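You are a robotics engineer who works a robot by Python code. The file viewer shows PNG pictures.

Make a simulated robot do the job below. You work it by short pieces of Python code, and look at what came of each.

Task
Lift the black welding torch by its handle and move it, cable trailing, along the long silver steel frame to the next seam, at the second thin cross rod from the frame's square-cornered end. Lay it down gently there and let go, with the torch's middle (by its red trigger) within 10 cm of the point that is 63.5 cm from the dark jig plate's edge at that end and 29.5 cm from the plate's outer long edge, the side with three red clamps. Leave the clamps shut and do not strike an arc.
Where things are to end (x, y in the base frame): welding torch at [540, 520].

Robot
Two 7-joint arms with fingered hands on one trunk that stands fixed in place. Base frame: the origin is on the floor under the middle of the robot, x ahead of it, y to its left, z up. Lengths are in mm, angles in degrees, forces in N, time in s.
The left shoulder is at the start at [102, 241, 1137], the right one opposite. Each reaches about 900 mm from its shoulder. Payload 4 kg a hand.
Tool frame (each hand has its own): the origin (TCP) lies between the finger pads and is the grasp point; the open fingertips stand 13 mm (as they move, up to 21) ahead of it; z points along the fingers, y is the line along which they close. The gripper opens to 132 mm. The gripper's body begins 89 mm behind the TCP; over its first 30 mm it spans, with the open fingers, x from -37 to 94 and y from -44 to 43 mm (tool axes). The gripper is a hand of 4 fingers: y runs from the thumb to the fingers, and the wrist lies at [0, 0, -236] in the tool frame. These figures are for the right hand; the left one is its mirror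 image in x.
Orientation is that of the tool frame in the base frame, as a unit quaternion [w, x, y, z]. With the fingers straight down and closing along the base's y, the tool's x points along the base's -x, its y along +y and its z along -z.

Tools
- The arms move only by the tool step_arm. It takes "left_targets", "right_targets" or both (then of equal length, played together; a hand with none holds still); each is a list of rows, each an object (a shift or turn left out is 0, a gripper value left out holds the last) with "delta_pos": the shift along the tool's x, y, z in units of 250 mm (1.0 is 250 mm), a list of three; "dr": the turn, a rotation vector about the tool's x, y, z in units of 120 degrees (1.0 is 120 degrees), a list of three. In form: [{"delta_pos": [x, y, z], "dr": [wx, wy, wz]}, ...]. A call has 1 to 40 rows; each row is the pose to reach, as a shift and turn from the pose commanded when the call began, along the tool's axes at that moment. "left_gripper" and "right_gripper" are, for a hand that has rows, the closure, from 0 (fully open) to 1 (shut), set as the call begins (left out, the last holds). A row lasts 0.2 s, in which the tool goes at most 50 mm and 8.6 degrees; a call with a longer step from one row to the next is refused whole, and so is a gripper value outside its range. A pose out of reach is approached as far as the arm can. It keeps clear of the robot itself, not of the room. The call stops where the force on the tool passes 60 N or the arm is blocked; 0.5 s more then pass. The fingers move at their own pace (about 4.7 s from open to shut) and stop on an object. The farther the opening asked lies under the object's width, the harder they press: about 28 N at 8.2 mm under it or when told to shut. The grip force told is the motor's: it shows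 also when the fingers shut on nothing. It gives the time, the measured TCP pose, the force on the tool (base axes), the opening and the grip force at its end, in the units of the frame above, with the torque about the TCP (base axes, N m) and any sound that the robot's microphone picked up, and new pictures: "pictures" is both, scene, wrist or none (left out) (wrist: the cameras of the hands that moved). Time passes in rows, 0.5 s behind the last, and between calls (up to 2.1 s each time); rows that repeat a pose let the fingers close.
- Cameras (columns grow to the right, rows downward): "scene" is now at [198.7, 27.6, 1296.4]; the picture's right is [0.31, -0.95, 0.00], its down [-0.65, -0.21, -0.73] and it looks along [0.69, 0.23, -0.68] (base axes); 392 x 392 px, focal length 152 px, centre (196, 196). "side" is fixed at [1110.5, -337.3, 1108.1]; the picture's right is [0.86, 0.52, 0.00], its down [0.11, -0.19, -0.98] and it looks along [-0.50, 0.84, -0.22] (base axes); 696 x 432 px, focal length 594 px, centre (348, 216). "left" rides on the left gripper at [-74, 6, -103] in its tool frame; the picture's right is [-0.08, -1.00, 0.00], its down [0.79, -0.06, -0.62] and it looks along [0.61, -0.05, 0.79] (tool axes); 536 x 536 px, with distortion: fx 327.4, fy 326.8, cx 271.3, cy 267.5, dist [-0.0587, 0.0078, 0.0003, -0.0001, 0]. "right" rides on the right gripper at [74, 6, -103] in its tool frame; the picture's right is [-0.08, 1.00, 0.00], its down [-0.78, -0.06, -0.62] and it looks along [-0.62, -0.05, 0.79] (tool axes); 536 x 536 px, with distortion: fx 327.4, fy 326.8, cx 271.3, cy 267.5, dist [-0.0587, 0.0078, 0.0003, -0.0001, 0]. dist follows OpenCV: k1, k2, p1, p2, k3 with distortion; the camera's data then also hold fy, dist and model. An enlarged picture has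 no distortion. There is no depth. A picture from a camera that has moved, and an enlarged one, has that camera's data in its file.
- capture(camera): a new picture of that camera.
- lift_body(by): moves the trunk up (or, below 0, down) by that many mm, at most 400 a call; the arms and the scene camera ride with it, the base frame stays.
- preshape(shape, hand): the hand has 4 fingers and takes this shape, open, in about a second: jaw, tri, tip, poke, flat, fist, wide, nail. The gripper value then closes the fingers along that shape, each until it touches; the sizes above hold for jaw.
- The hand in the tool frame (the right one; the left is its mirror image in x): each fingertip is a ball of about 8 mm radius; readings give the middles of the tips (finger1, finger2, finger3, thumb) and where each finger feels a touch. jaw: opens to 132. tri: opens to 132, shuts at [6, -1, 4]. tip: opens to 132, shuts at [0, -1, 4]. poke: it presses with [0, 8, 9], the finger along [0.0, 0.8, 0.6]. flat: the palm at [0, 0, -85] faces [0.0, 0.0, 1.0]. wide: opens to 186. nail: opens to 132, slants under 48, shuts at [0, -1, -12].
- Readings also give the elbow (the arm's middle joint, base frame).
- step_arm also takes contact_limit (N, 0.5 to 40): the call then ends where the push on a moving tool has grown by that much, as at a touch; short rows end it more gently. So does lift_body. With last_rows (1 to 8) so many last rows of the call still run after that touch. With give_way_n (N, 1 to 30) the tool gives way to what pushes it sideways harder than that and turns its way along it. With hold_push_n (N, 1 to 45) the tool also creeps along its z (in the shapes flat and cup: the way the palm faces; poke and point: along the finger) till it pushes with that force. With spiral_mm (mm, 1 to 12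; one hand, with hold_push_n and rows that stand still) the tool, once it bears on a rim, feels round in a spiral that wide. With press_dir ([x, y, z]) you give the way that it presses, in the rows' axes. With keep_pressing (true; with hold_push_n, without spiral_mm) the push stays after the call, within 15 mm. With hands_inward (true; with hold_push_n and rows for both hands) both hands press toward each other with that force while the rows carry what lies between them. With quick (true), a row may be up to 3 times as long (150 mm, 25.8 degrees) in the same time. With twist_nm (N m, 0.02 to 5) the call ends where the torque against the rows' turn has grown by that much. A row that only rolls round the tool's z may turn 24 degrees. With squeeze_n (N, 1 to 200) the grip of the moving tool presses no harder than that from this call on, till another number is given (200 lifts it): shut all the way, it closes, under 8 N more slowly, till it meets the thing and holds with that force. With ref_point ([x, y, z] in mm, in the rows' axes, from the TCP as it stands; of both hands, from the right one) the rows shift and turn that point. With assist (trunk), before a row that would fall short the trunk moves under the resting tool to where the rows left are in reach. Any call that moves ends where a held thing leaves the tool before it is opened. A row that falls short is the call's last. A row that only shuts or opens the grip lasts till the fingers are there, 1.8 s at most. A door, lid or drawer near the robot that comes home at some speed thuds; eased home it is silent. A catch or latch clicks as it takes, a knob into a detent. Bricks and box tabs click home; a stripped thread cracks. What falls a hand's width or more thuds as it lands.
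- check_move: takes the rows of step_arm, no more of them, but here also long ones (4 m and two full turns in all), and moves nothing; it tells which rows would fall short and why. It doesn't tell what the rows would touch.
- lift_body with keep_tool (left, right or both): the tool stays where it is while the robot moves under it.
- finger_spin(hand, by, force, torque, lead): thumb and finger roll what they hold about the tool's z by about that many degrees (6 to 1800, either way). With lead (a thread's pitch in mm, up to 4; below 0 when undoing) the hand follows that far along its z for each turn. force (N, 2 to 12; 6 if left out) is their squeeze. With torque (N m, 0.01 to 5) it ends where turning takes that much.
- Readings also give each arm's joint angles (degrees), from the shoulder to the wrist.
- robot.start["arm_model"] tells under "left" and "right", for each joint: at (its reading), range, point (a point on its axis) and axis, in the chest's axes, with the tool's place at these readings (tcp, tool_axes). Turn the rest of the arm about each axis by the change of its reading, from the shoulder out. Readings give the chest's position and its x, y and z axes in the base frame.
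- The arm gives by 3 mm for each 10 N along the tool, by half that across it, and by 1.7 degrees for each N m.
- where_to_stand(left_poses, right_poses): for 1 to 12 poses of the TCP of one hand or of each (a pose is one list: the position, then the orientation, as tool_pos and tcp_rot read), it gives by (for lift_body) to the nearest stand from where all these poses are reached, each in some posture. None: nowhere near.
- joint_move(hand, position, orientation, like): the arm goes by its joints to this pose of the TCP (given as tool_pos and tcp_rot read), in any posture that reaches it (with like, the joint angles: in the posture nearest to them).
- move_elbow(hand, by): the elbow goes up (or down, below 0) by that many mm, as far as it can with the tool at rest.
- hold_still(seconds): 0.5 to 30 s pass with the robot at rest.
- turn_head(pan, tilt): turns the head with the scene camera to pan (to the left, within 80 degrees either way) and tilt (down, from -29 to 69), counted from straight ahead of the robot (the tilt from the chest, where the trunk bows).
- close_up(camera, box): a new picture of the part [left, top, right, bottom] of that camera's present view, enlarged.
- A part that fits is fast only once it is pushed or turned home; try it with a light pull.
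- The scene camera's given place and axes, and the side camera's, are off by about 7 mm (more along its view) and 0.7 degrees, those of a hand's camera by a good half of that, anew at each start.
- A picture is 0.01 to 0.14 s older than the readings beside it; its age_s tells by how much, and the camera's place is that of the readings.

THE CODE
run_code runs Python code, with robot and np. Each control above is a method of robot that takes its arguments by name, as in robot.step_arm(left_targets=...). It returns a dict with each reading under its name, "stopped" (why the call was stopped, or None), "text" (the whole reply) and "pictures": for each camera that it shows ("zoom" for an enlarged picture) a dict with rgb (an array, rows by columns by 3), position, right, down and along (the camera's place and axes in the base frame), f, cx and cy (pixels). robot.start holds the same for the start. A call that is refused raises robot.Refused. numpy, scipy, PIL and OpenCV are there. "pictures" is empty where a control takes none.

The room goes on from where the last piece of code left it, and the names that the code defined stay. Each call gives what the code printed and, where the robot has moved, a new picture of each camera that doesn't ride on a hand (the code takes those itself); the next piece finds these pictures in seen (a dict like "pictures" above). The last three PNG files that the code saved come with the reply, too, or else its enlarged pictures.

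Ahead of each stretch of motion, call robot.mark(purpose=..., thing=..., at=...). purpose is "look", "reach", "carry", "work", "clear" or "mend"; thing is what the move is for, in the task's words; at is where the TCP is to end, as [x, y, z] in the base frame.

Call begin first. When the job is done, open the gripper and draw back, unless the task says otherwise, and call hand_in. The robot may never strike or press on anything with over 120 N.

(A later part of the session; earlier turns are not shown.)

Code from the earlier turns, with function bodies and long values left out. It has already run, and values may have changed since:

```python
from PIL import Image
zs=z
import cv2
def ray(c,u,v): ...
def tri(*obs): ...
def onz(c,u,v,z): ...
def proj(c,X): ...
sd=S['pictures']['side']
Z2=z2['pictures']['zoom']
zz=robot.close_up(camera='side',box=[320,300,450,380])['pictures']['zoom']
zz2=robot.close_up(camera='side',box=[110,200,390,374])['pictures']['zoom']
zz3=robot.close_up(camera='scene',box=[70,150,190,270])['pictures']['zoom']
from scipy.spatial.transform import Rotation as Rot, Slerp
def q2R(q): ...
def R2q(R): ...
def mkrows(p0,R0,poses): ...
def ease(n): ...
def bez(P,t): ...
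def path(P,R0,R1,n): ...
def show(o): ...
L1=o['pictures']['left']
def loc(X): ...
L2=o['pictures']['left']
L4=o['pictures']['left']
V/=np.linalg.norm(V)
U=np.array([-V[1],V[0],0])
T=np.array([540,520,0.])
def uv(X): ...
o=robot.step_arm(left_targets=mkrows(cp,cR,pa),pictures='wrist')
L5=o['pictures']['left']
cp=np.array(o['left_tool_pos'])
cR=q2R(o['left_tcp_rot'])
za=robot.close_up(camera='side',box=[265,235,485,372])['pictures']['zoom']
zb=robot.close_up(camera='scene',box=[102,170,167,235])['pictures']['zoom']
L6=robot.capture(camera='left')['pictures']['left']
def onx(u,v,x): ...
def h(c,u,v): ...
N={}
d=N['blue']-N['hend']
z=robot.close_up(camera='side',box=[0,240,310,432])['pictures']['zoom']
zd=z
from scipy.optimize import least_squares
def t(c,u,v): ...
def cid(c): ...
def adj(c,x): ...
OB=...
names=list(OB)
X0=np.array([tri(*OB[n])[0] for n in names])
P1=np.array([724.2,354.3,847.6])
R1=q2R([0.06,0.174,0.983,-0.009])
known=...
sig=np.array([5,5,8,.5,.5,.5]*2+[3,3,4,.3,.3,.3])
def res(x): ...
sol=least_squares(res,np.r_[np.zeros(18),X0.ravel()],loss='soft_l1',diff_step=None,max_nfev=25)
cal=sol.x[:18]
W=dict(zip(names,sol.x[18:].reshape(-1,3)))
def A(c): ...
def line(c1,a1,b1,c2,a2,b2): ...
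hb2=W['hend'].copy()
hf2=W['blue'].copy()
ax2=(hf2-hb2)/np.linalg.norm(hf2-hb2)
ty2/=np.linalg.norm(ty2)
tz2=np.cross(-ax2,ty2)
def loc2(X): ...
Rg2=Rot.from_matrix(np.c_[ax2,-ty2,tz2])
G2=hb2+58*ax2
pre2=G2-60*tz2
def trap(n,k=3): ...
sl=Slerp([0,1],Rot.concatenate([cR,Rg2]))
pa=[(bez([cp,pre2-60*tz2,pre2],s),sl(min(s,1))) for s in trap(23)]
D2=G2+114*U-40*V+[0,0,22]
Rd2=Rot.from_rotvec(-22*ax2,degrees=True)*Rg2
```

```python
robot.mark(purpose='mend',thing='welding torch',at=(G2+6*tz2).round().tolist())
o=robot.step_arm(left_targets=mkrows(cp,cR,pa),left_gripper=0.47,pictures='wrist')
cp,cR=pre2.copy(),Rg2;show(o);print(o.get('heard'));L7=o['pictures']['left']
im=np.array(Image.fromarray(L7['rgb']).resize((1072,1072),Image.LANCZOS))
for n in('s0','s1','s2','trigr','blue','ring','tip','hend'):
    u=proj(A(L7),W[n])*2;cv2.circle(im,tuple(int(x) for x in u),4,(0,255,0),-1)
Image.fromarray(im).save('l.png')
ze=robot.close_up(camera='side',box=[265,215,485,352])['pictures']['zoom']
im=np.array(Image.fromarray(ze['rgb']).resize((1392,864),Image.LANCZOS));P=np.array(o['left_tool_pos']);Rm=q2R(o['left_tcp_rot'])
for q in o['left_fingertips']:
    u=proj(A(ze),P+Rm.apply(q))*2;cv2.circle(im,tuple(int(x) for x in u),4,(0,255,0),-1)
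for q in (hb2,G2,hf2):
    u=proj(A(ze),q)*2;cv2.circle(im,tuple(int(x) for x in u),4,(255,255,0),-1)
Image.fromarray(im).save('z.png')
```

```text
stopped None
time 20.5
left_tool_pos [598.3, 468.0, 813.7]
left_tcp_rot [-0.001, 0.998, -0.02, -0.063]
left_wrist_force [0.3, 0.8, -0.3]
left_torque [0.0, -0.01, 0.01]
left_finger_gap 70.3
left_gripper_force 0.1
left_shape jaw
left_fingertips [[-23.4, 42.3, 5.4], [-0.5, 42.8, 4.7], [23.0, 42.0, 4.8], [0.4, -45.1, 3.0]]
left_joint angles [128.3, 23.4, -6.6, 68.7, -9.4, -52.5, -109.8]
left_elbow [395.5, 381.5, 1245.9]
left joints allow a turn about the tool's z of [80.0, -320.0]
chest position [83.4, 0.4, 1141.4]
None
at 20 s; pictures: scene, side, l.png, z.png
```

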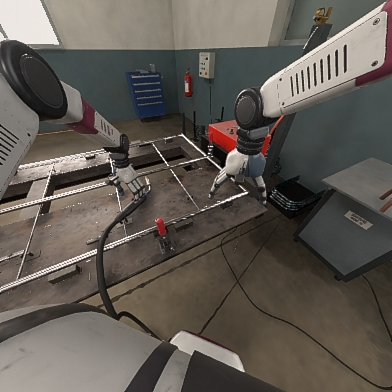

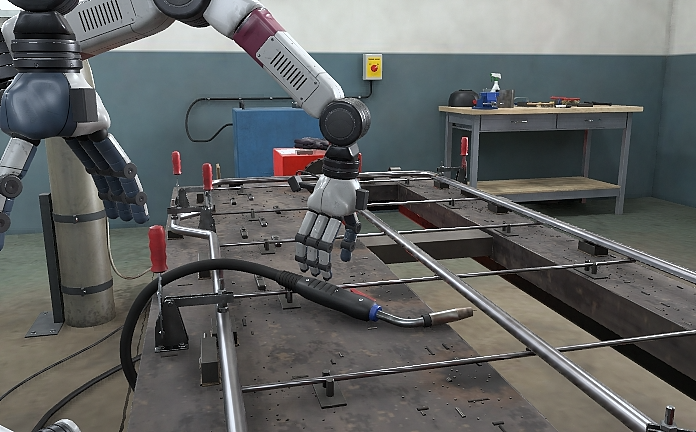

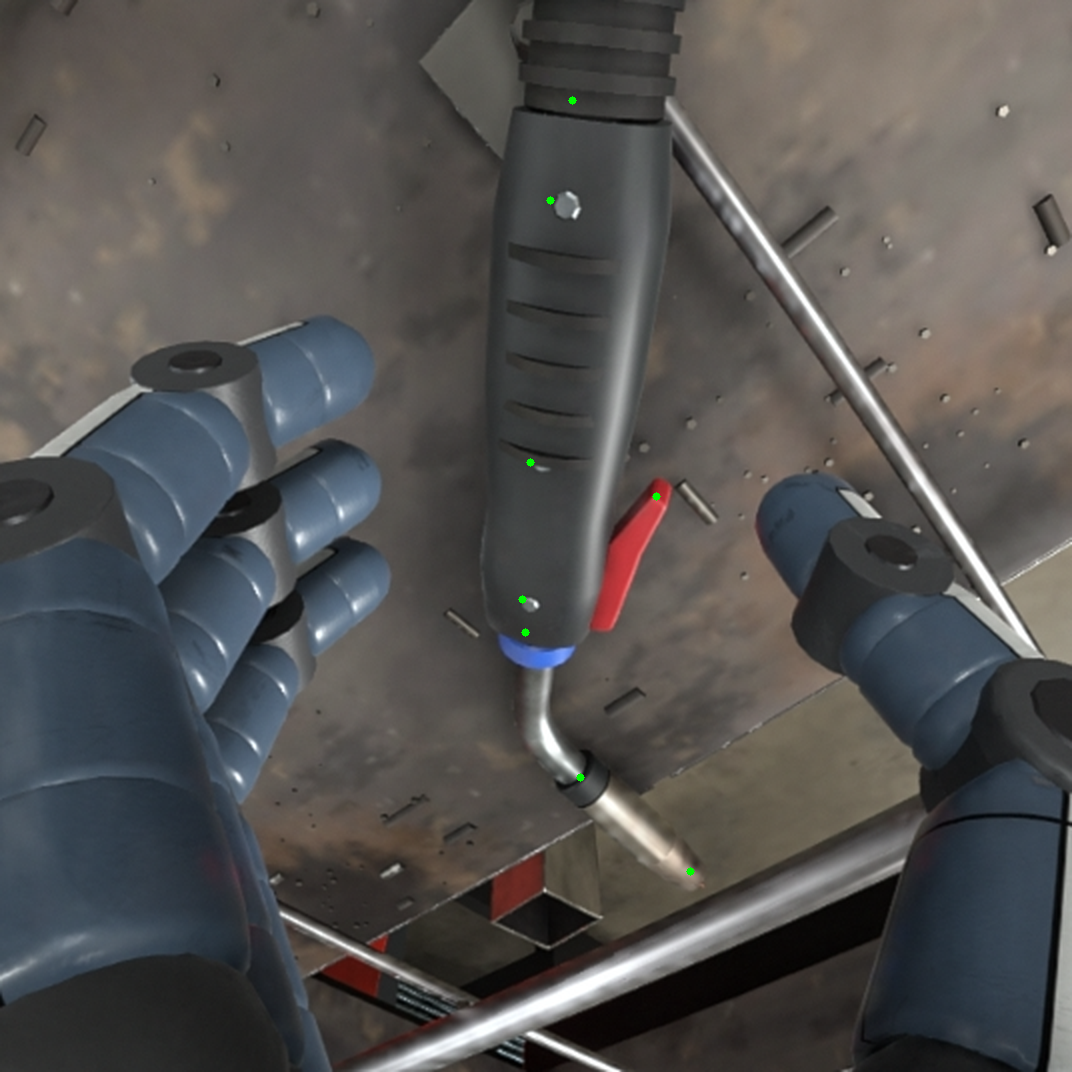

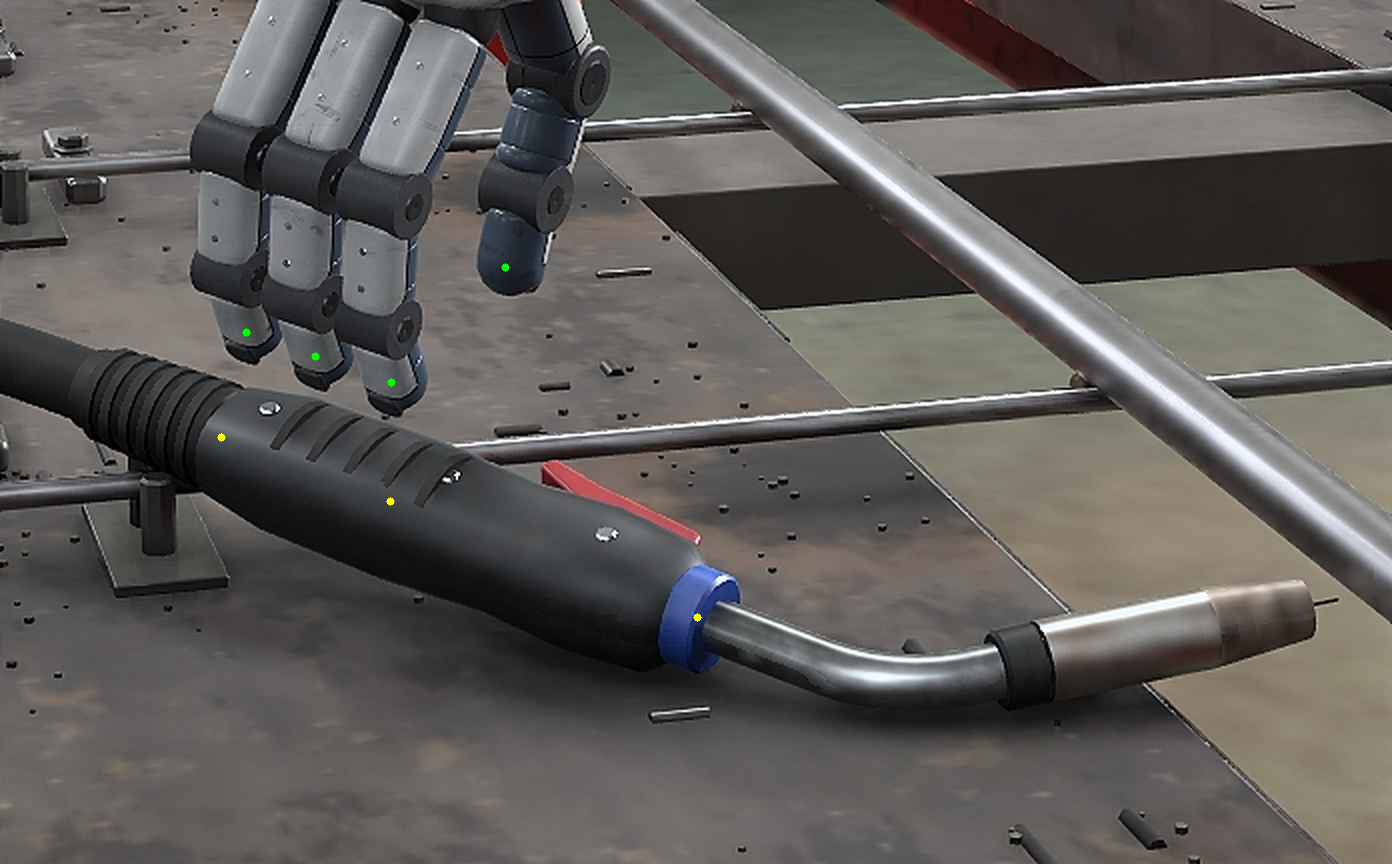

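```python
Gp2=G2+6*tz2+1.0*ty2-1*ax2
o=robot.step_arm(left_targets=mkrows(cp,cR,path([cp,Gp2],cR,Rg2,6)),pictures='wrist')
cp=Gp2.copy();show(o);L8=o['pictures']['left'];Image.fromarray(L8['rgb']).resize((804,804),Image.LANCZOS).save('l0.png')
if o['stopped'] is None and np.linalg.norm(o['left_wrist_force'])<3 and not any(q for q in (o.get('left_touch') or [])):
    o=robot.step_arm(left_targets=[{}],left_gripper=1.0,pictures='wrist');show(o);print(o.get('heard'))
    L9=o['pictures']['left'];Image.fromarray(L9['rgb']).resize((804,804),Image.LANCZOS).save('l.png')
ze=robot.close_up(camera='side',box=[265,215,485,352])['pictures']['zoom'];Image.fromarray(ze['rgb']).resize((1392,864),Image.LANCZOS).save('z.png')
```

```text
stopped None
time 21.9
left_tool_pos [588.2, 469.9, 748.4]
left_tcp_rot [-0.001, 0.998, -0.02, -0.064]
left_wrist_force [-0.4, -0.5, 0.4]
left_torque [-0.02, 0.04, 0.01]
left_finger_gap 70.3
left_gripper_force 0.0
left_shape jaw
left_fingertips [[-23.4, 42.3, 5.4], [-0.5, 42.8, 4.7], [23.0, 42.0, 4.8], [0.4, -45.1, 3.0]]
left_joint angles [120.1, 24.5, -4.3, 66.6, -9.3, -47.1, -110.0]
left_elbow [402.7, 383.8, 1206.6]
left joints allow a turn about the tool's z of [80.0, -320.0]
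chest position [83.3, 0.3, 1141.4]
stopped None
time 24.5
left_tool_pos [588.3, 469.5, 748.0]
left_tcp_rot [-0.001, 0.998, -0.02, -0.064]
left_wrist_force [-0.8, 0.4, -0.3]
left_mean force [-0.3, -0.23, 0.01]
left_torque [-0.05, 0.01, 0.03]
left_finger_gap 32.7
left_gripper_force 27.8
left_shape jaw
left_fingertips [[-22.6, 22.3, 5.0], [0.0, 22.2, 5.5], [22.7, 23.1, 4.8], [-0.1, -24.9, 3.0]]
left_touch [[-22.7, 18.0, 2.6], [-0.7, 18.0, 2.2], [22.7, 17.8, 2.2], [0.3, -18.9, 1.5]]
left_joint angles [120.1, 24.5, -4.3, 66.7, -9.2, -46.9, -110.0]
left_elbow [402.7, 383.8, 1206.6]
left joints allow a turn about the tool's z of [80.0, -320.0]
chest position [83.5, 0.4, 1141.4]
None
at 25 s; pictures: scene, side, l0.png, l.png, z.png
```

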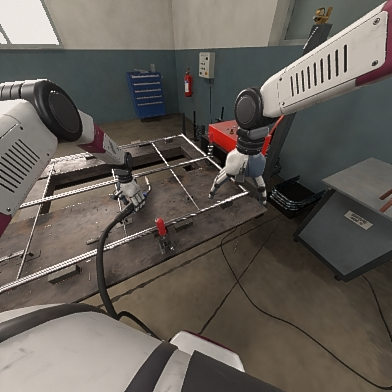

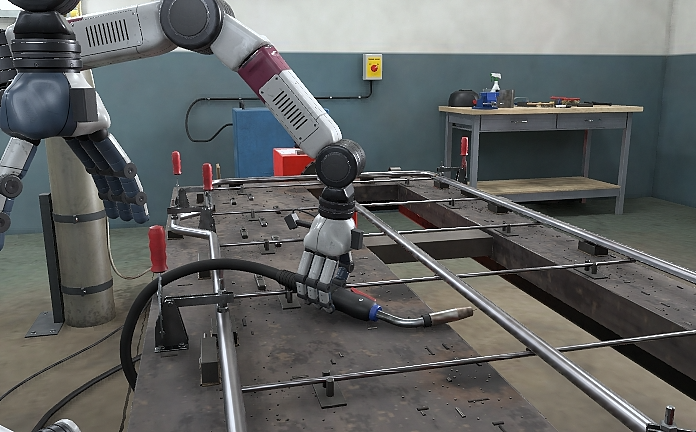

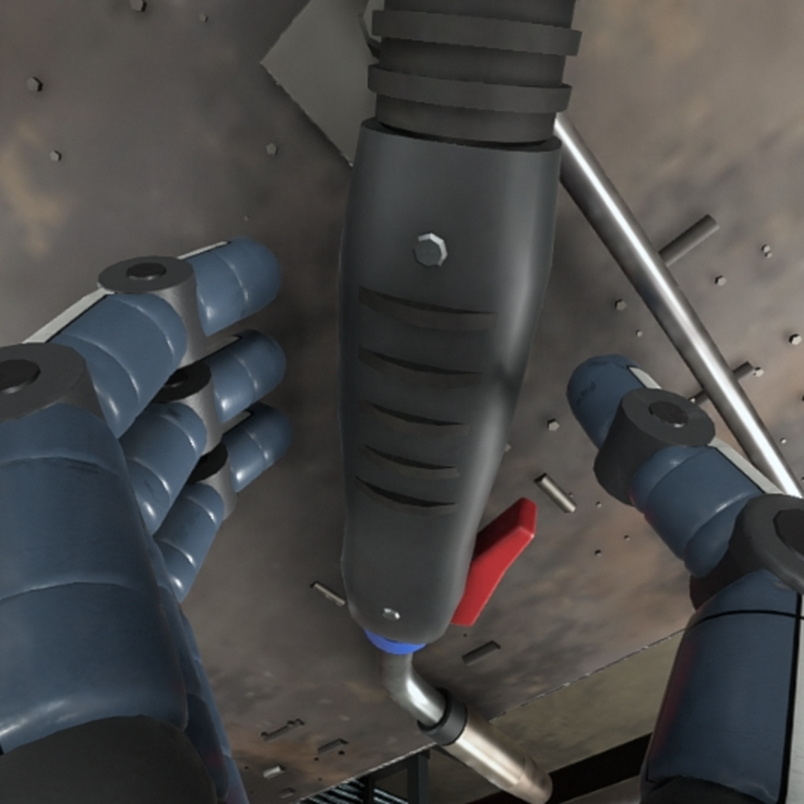

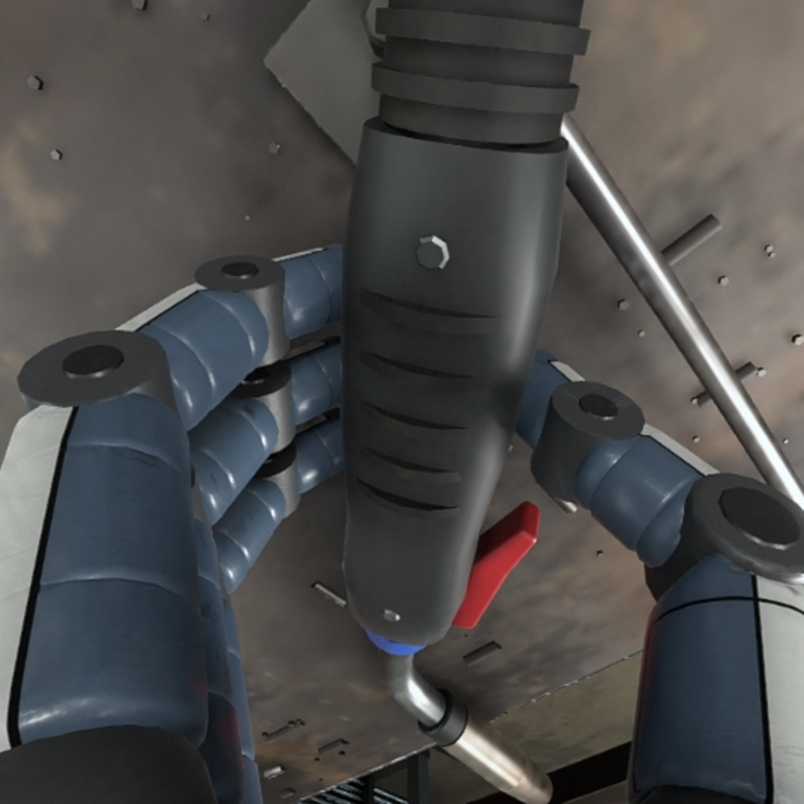

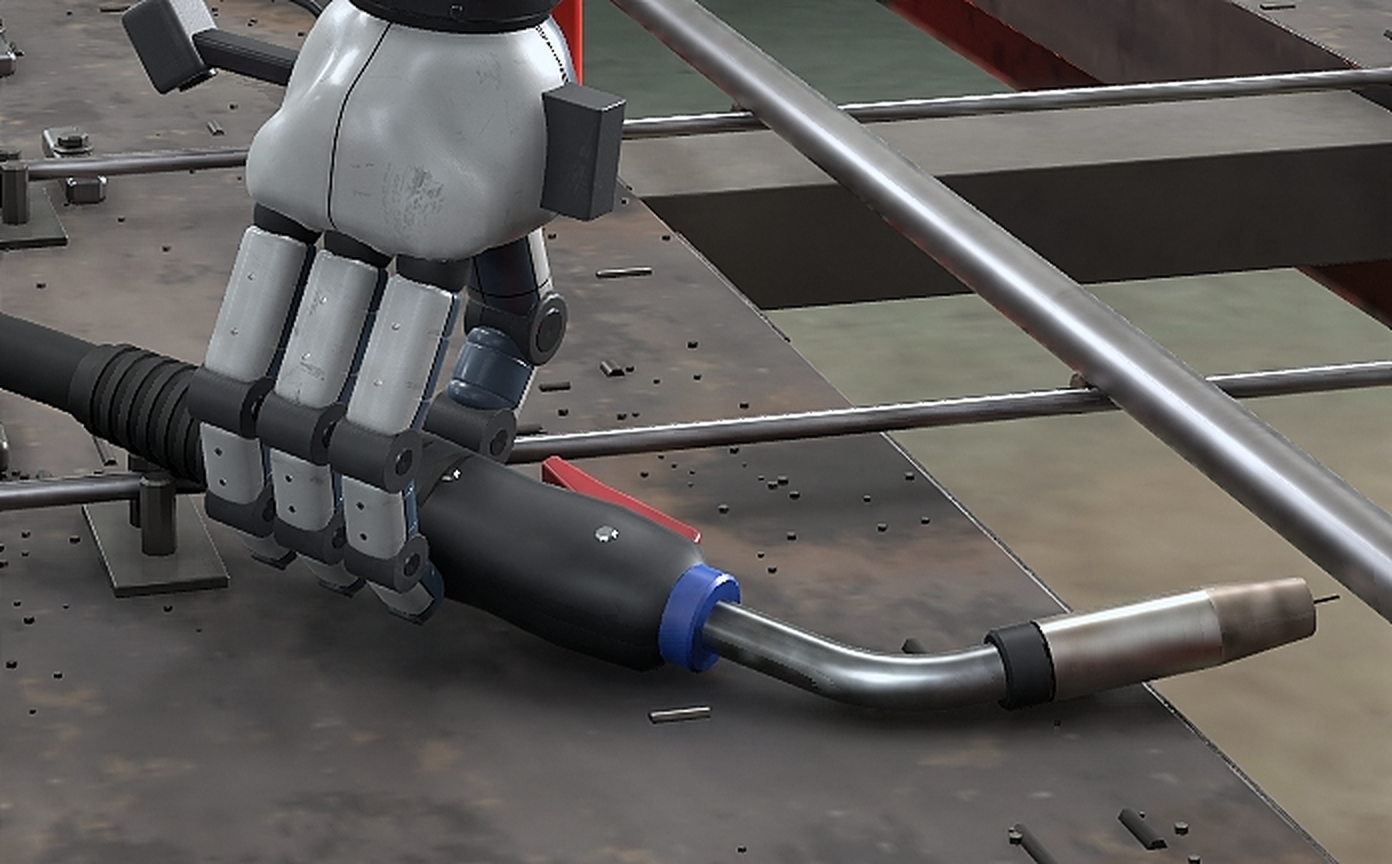

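```python
H={n:Rg2.inv().apply(W[n]-Gp2) for n in('s0','s2','trigr','trigf','blue','ring','tip','wire','send','hend')}
H['cross']=Rg2.inv().apply(hb2+138*ax2-Gp2)
for i,q in enumerate(o['left_fingertips']):H['f%d'%i]=np.array(q)
Rd2=Rot.from_rotvec(-2.3*ty2,degrees=True)*Rot.from_rotvec(-25*ax2,degrees=True)*Rg2
D2=T-16.5*U+5*V+[0,0,769]-Rd2.apply(H['cross'])
print(D2,uv(D2),uv(Gp2))
for k,v in H.items():print(k,uv(Gp2+Rg2.apply(v)),uv(D2+Rd2.apply(v)))
up=Gp2+18*U-30*V+[0,0,36];Ru=Slerp([0,1],Rot.concatenate([Rg2,Rd2]))(0.3)
robot.mark(purpose='carry',thing='welding torch',at=D2.round().tolist())
o=robot.step_arm(left_targets=mkrows(cp,cR,path([cp,cp-22*V+[0,0,28],up],cR,Ru,8)),pictures='wrist')
cp,cR=up.copy(),Ru;show(o);print(o.get('heard'))
L10=o['pictures']['left'];Image.fromarray(L10['rgb']).resize((804,804),Image.LANCZOS).save('l.png')
ze=robot.close_up(camera='side',box=[110,170,490,406])['pictures']['zoom'];Image.fromarray(ze['rgb']).save('z.png')
```

```text
[474.07289675 513.64211498 770.21723186] [ 42.6 -50.7 770.2] [-70.6  -2.  748.9]
s0 [-45.6 -30.2 774.7] [ 74.5 -72.8 794.3]
s2 [-125.6   43.6  760.1] [ -6.2   1.  783.7]
trigr [-74.5  43.  761.6] [ 42.8  -3.8 769.8]
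trigf [-116.1   71.8  753.6] [  0.8  25.3 766.7]
blue [-144.    63.2  742.3] [-29.2  16.5 767.5]
ring [-184.5  137.1  737.9] [-69.1  89.7 754.1]
tip [-186.1  214.5  744.9] [-68.5 165.8 738.2]
wire [-186.7  223.8  748.2] [-68.  175.6 738.7]
send [  4.2 -68.3 766.8] [ 119.2 -116.   783.2]
hend [-29.9 -40.2 762.1] [ 85.4 -87.3 781. ]
cross [-131.3   51.7  744.5] [-16.5   5.  769. ]
f0 [-68.5 -34.  746.8] [ 44.  -82.1 777.1]
f1 [-85.  -18.9 743.4] [ 27.2 -67.1 774.6]
f2 [-102.3   -4.4  741.2] [ 10.1 -52.2 773.6]
f3 [-53.5  16.1 745.9] [ 57.8 -35.8 757. ]
stopped None
time 26.6
left_tool_pos [555.5, 461.8, 785.7]
left_tcp_rot [0.063, 0.996, -0.016, -0.058]
left_wrist_force [-0.3, -1.0, -5.9]
left_torque [-0.01, -0.06, 0.14]
left_finger_gap 32.5
left_gripper_force 27.7
left_shape jaw
left_fingertips [[-22.6, 22.3, 5.0], [0.0, 22.2, 5.5], [22.7, 23.1, 4.8], [-0.1, -24.9, 3.0]]
left_touch [[-23.3, 18.0, 2.8], [0.1, 18.1, 3.4], [23.1, 16.5, 3.7], [0.1, -18.7, 0.5]]
left_joint angles [130.1, 30.7, -4.6, 77.2, -9.4, -47.1, -113.7]
left_elbow [378.9, 418.4, 1249.4]
left joints allow a turn about the tool's z of [80.0, -330.0]
chest position [83.6, 0.6, 1141.4]
None
at 27 s; pictures: scene, side, l.png, z.png
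```

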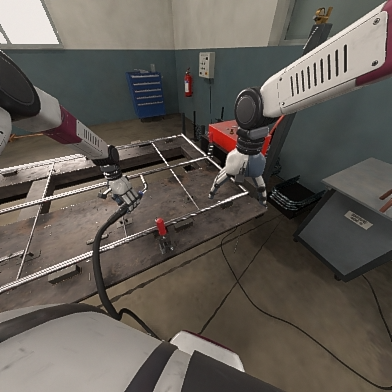

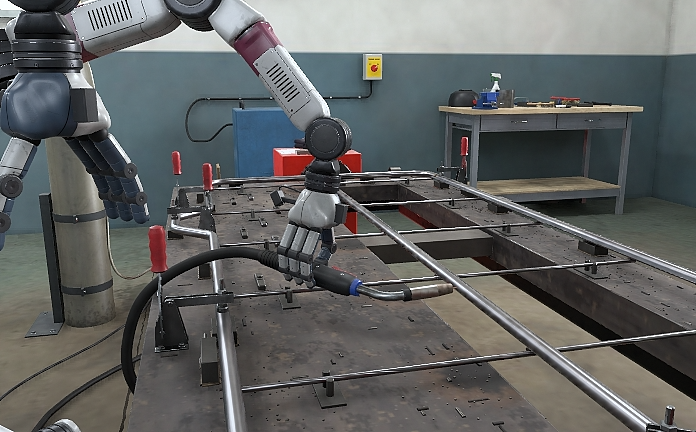

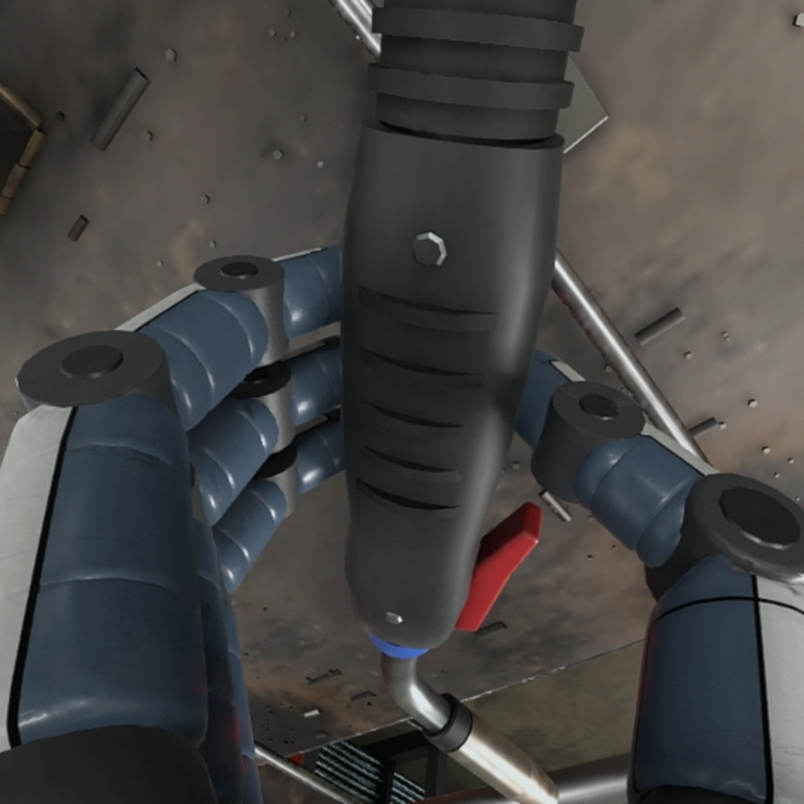

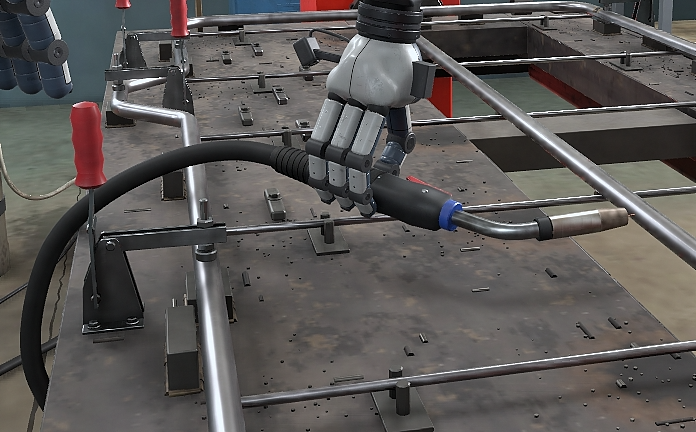

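```python
def endpose(yaw,vc=3,zc=769):
    R=Rot.from_euler('z',yaw,degrees=True)*Rd2
    return T-16.5*U+vc*V+[0,0,zc]-R.apply(H['cross']),R
D3,Rd3=endpose(8,0)
mid=cp+0.55*(D3-cp);mid[2]=786;Rmid=Slerp([0,1],Rot.concatenate([cR,Rd3]))(0.55)
robot.mark(purpose='carry',thing='welding torch',at=D3.round().tolist())
o=robot.step_arm(left_targets=mkrows(cp,cR,path([cp,mid],cR,Rmid,9)),pictures='wrist')
cp,cR=mid.copy(),Rmid;show(o);print(o.get('heard'))
L11=o['pictures']['left'];Image.fromarray(L11['rgb']).resize((804,804),Image.LANCZOS).save('l.png')
ze=robot.close_up(camera='side',box=[100,170,480,406])['pictures']['zoom'];Image.fromarray(ze['rgb']).save('z.png')
```

```text
stopped None
time 29.0
left_tool_pos [508.9, 482.6, 785.6]
left_tcp_rot [0.148, 0.988, 0.023, -0.044]
left_wrist_force [0.2, -0.8, -7.3]
left_torque [0.07, -0.07, 0.15]
left_finger_gap 32.5
left_gripper_force 27.4
left_shape jaw
left_fingertips [[-22.6, 22.3, 5.0], [0.0, 22.2, 5.5], [23.1, 22.5, 5.0], [-0.1, -24.9, 3.0]]
left_touch [[-23.4, 18.8, 3.0], [0.3, 18.7, 2.6], [22.4, 17.1, 2.7], [-0.2, -18.7, 0.3]]
left_joint angles [134.7, 41.9, -6.5, 81.0, -6.4, -48.5, -120.4]
left_elbow [329.9, 472.1, 1249.0]
left joints allow a turn about the tool's z of [80.0, -330.0]
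chest position [83.7, 0.8, 1141.5]
None
at 29 s; pictures: scene, side, l.png, z.png
```

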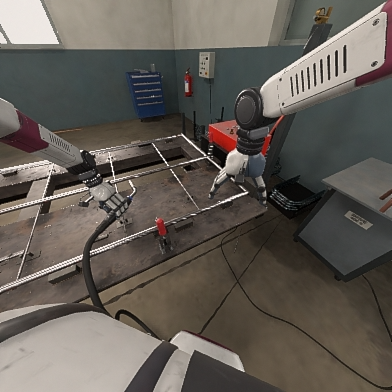

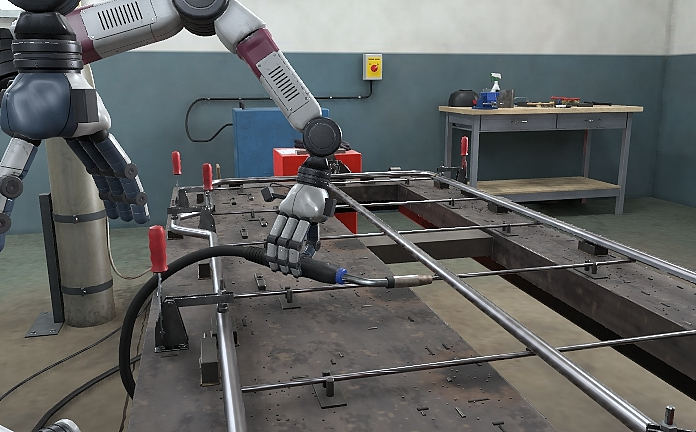

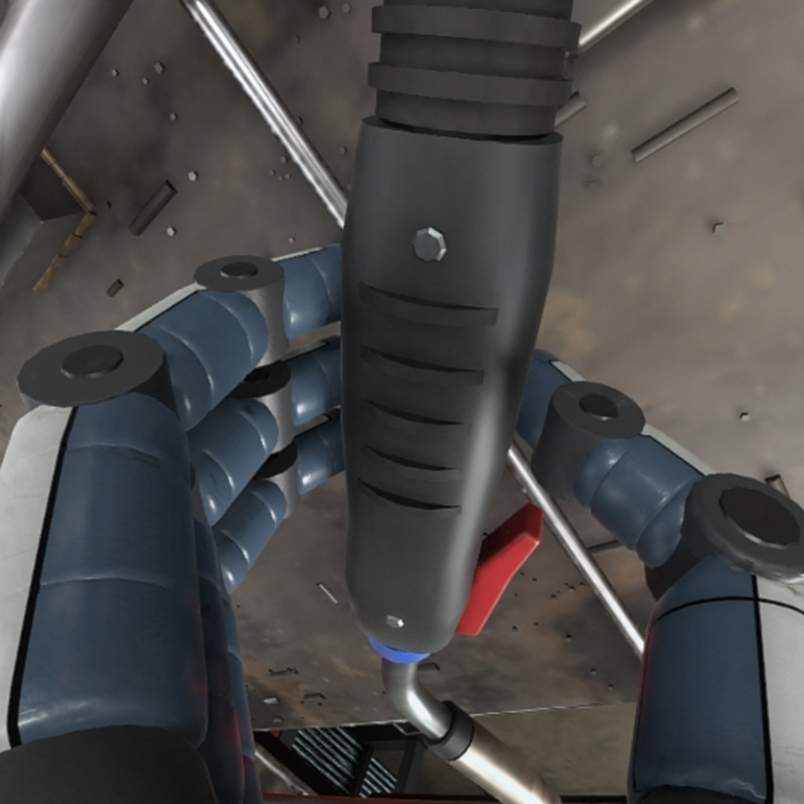

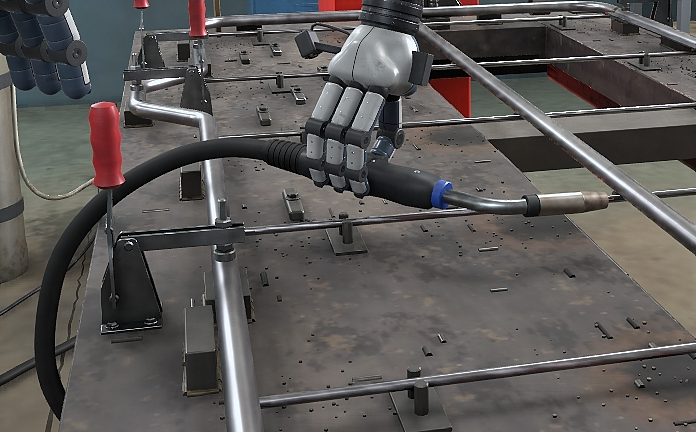

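```python
for k,v in H.items():print(k,uv(D3+Rd3.apply(v)))
ab=D3+[0,0,8]
o=robot.step_arm(left_targets=mkrows(cp,cR,path([cp,D3+[0,0,17],ab],cR,Rd3,8)),pictures='wrist')
cp,cR=ab.copy(),Rd3;show(o);print(o.get('heard'))
if o['stopped'] is None:
    lo=D3+[0,0,-4]
    o=robot.step_arm(left_targets=mkrows(cp,cR,[(cp+(lo-cp)*k/8,cR) for k in range(1,9)]),contact_limit=6,pictures='wrist')
    show(o);print(o.get('heard'))
    if o['stopped']:cp,cR=np.array(o['left_tool_pos']),q2R(o['left_tcp_rot'])
    else:cp=lo.copy()
L12=o['pictures']['left'];Image.fromarray(L12['rgb']).resize((804,804),Image.LANCZOS).save('l.png')
ze=robot.close_up(camera='side',box=[170,190,440,358])['pictures']['zoom'];Image.fromarray(ze['rgb']).resize((1392,864),Image.LANCZOS).save('z.png')
zf=robot.close_up(camera='scene',box=[60,165,160,265])['pictures']['zoom'];Image.fromarray(zf['rgb']).resize((784,784),Image.LANCZOS).save('z2.png')
```

```text
s0 [ 62.8 -89.7 794.3]
s2 [ -6.8  -5.4 783.7]
trigr [ 41.  -16.9 769.8]
trigf [  3.5  17.7 766.7]
blue [-27.5  13.2 767.5]
ring [-56.8  91.2 754.1]
tip [-45.6 166.5 738.2]
wire [-43.8 176.2 738.7]
send [ 101.1 -138.7  783.2]
hend [  71.5 -105.6  781. ]
cross [-16.5  -0.  769. ]
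f0 [ 31.2 -94.7 777.1]
f1 [ 16.8 -77.5 774.6]
f2 [  1.8 -60.4 773.6]
f3 [ 51.4 -50.7 757. ]
stopped None
time 30.9
left_tool_pos [470.6, 499.8, 779.2]
left_tcp_rot [0.218, 0.974, 0.058, -0.034]
left_wrist_force [-0.3, -1.1, -7.4]
left_torque [0.05, -0.12, 0.09]
left_finger_gap 32.4
left_gripper_force 27.7
left_shape jaw
left_fingertips [[-22.6, 22.3, 5.0], [0.0, 22.2, 5.5], [23.1, 22.5, 5.0], [-0.1, -24.9, 3.0]]
left_touch [[-23.0, 17.9, 2.7], [0.0, 17.9, 3.2], [23.4, 17.6, 2.5], [-0.3, -19.0, 1.4]]
left_joint angles [137.1, 51.9, -7.6, 81.2, -5.5, -51.9, -124.9]
left_elbow [291.7, 514.3, 1232.0]
left joints allow a turn about the tool's z of [70.0, -340.0]
chest position [83.6, 0.8, 1141.5]
None
stopped None
time 32.9
left_tool_pos [472.8, 499.6, 767.6]
left_tcp_rot [0.219, 0.973, 0.057, -0.034]
left_wrist_force [-0.9, -2.0, -4.0]
left_torque [0.06, -0.03, 0.14]
left_finger_gap 32.3
left_gripper_force 28.4
left_shape jaw
left_fingertips [[-22.6, 22.3, 5.0], [0.0, 22.2, 5.5], [23.1, 22.5, 5.0], [-0.1, -24.9, 3.0]]
left_touch [[-22.9, 17.8, 2.9], [-0.8, 17.8, 3.2], [22.5, 17.2, 2.4], [-0.8, -19.3, 0.7]]
left_joint angles [134.2, 52.2, -5.8, 79.8, -5.2, -51.5, -125.4]
left_elbow [294.2, 516.6, 1223.3]
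left joints allow a turn about the tool's z of [70.0, -340.0]
chest position [83.4, 0.5, 1141.6]
None
at 33 s; pictures: scene, side, l.png, z.png, z2.png
```

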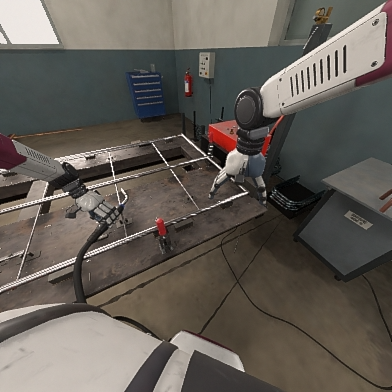

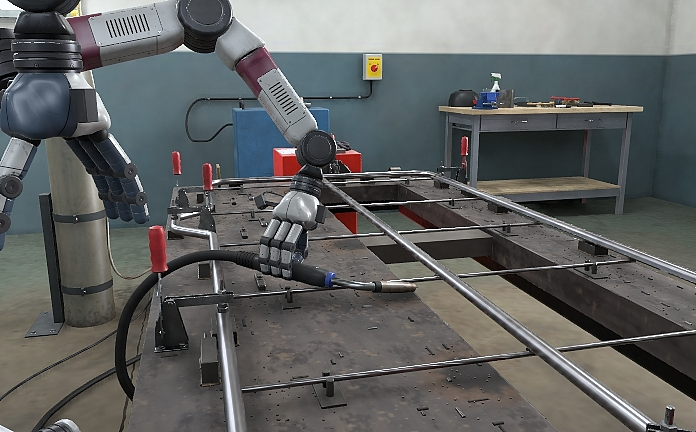

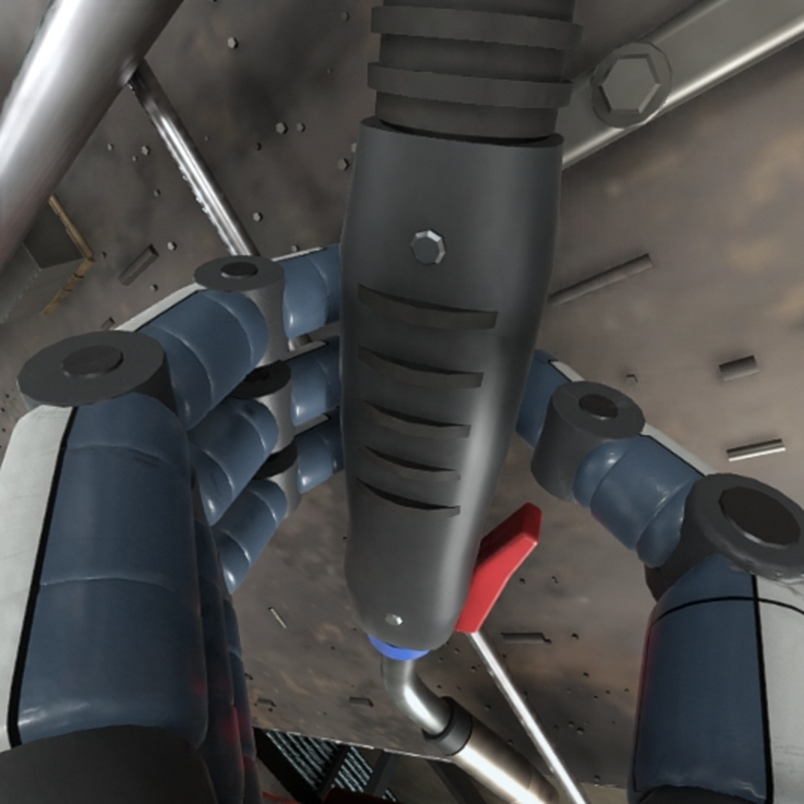

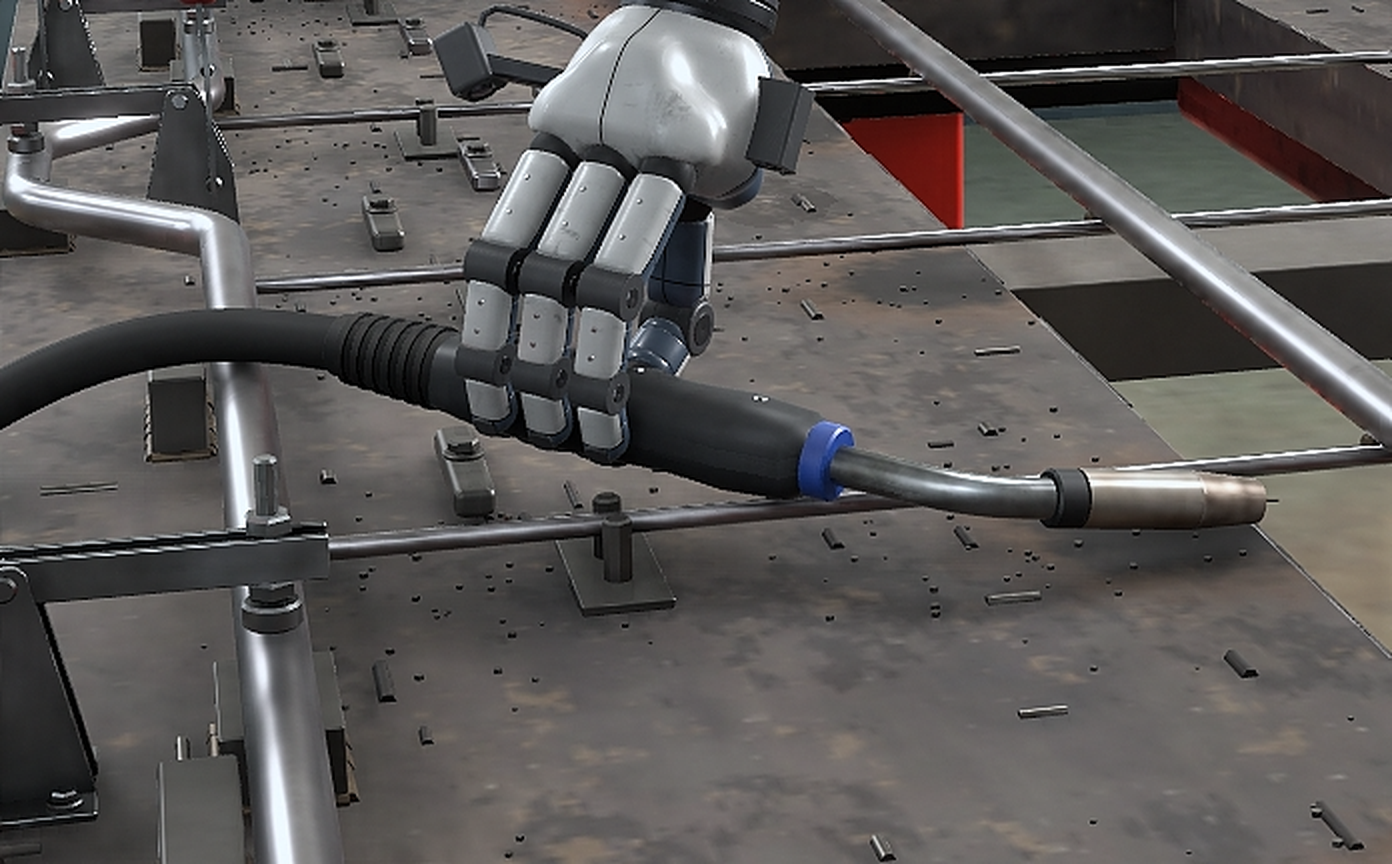

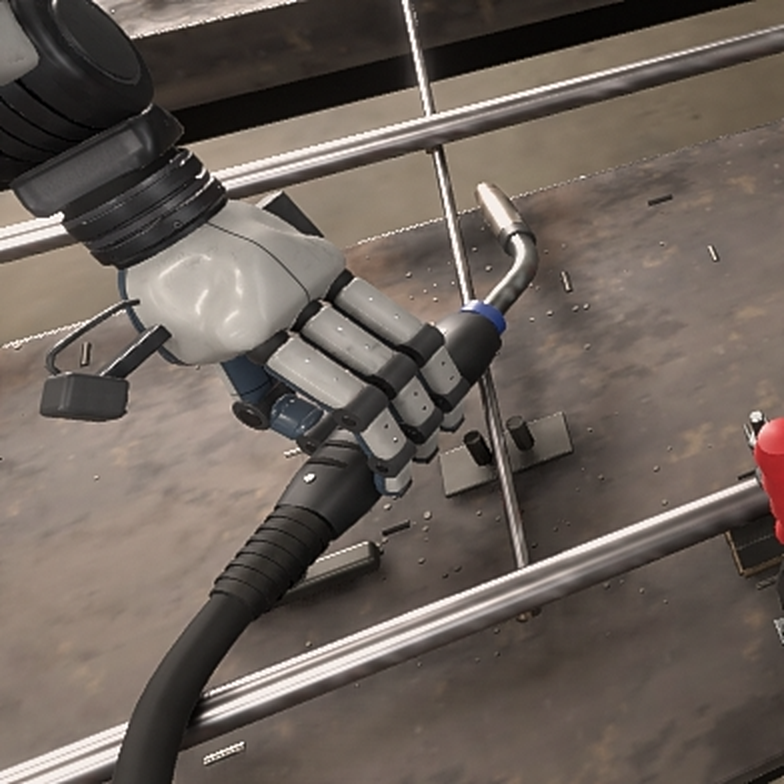

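```python
lo=cp+np.array([-1,-0.5,-2.5])
o=robot.step_arm(left_targets=mkrows(cp,cR,[(cp+(lo-cp)*min(k,3)/3,cR) for k in range(1,6)]),contact_limit=7,pictures='wrist')
show(o);print(o.get('heard'))
if o['stopped']:cp,cR=np.array(o['left_tool_pos']),q2R(o['left_tcp_rot'])
else:cp=lo.copy()
ze=robot.close_up(camera='side',box=[295,240,425,321])['pictures']['zoom'];Image.fromarray(ze['rgb']).save('z.png')
ze2=robot.close_up(camera='side',box=[170,225,300,306])['pictures']['zoom'];Image.fromarray(ze2['rgb']).save('z2.png')
```

```text
stopped stopped in row 5 (left hand): the force on the tool changed by as much as was asked; the commanded pose now lies on the row's line, as far along as the tool got
time 35.1
left_tool_pos [470.4, 498.5, 766.6]
left_tcp_rot [0.218, 0.974, 0.058, -0.034]
left_wrist_force [-0.1, 0.4, -3.5]
left_mean force [2.33, 0.53, 1.47]
left_torque [0.09, -0.02, 0.16]
left_finger_gap 32.4
left_gripper_force 27.9
left_shape jaw
left_fingertips [[-22.6, 22.3, 5.0], [0.0, 22.2, 5.5], [23.1, 22.5, 5.0], [-0.1, -24.9, 3.0]]
left_touch [[-23.4, 18.1, 3.1], [-0.4, 17.6, 2.9], [23.4, 16.7, 3.8], [1.0, -18.9, 0.9]]
left_joint angles [134.3, 52.2, -5.9, 80.0, -5.3, -51.4, -125.3]
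left_elbow [294.5, 514.3, 1224.5]
left joints allow a turn about the tool's z of [70.0, -340.0]
chest position [83.4, 0.5, 1141.5]
None
at 35 s; pictures: scene, side, z.png, z2.png
```

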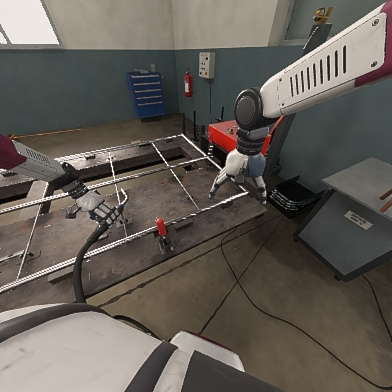

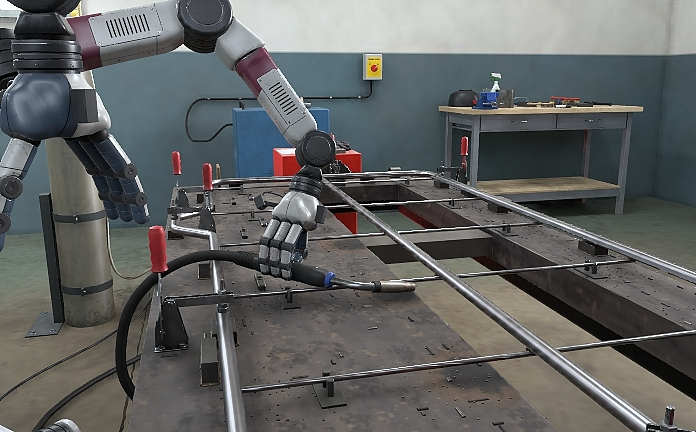

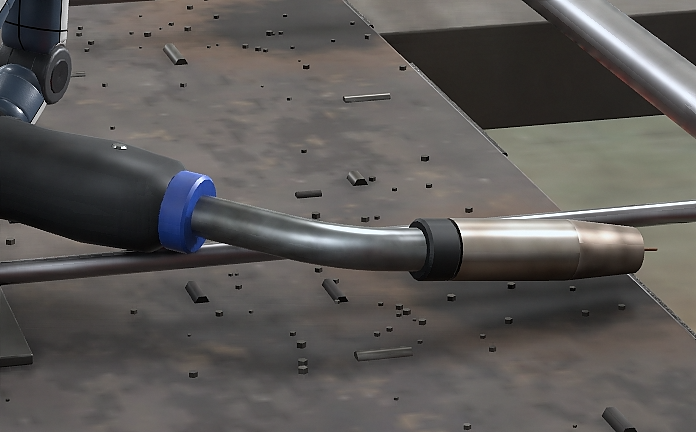

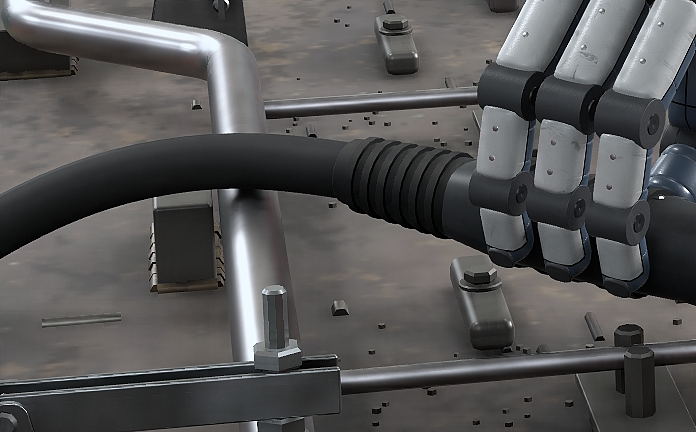

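```python
away=cp-cR.apply([0,0,70])+np.array([0,10,110])
robot.mark(purpose='clear',thing='welding torch',at=away.round().tolist())
o=robot.step_arm(left_targets=[{}],left_gripper=0.4,pictures='wrist');show(o);print(o.get('heard'))
L13=o['pictures']['left'];Image.fromarray(L13['rgb']).resize((804,804),Image.LANCZOS).save('l.png')
ze=robot.close_up(camera='side',box=[170,190,440,358])['pictures']['zoom'];Image.fromarray(ze['rgb']).resize((1392,864),Image.LANCZOS).save('z.png')
```

```text
stopped None
time 36.4
left_tool_pos [470.5, 498.5, 766.3]
left_tcp_rot [0.218, 0.974, 0.058, -0.034]
left_wrist_force [-1.0, -0.7, -0.3]
left_mean force [0.1, -0.29, -0.57]
left_torque [-0.01, -0.01, 0.0]
left_finger_gap 77.6
left_gripper_force 0.1
left_shape jaw
left_fingertips [[-23.2, 46.7, 5.8], [-0.3, 47.0, 5.2], [22.9, 48.1, 5.8], [0.2, -48.7, 4.1]]
left_joint angles [134.1, 52.2, -5.8, 79.8, -5.2, -51.4, -125.3]
left_elbow [297.7, 513.7, 1221.4]
left joints allow a turn about the tool's z of [70.0, -340.0]
chest position [83.2, 0.3, 1141.6]
None
at 36 s; pictures: scene, side, l.png, z.png
```

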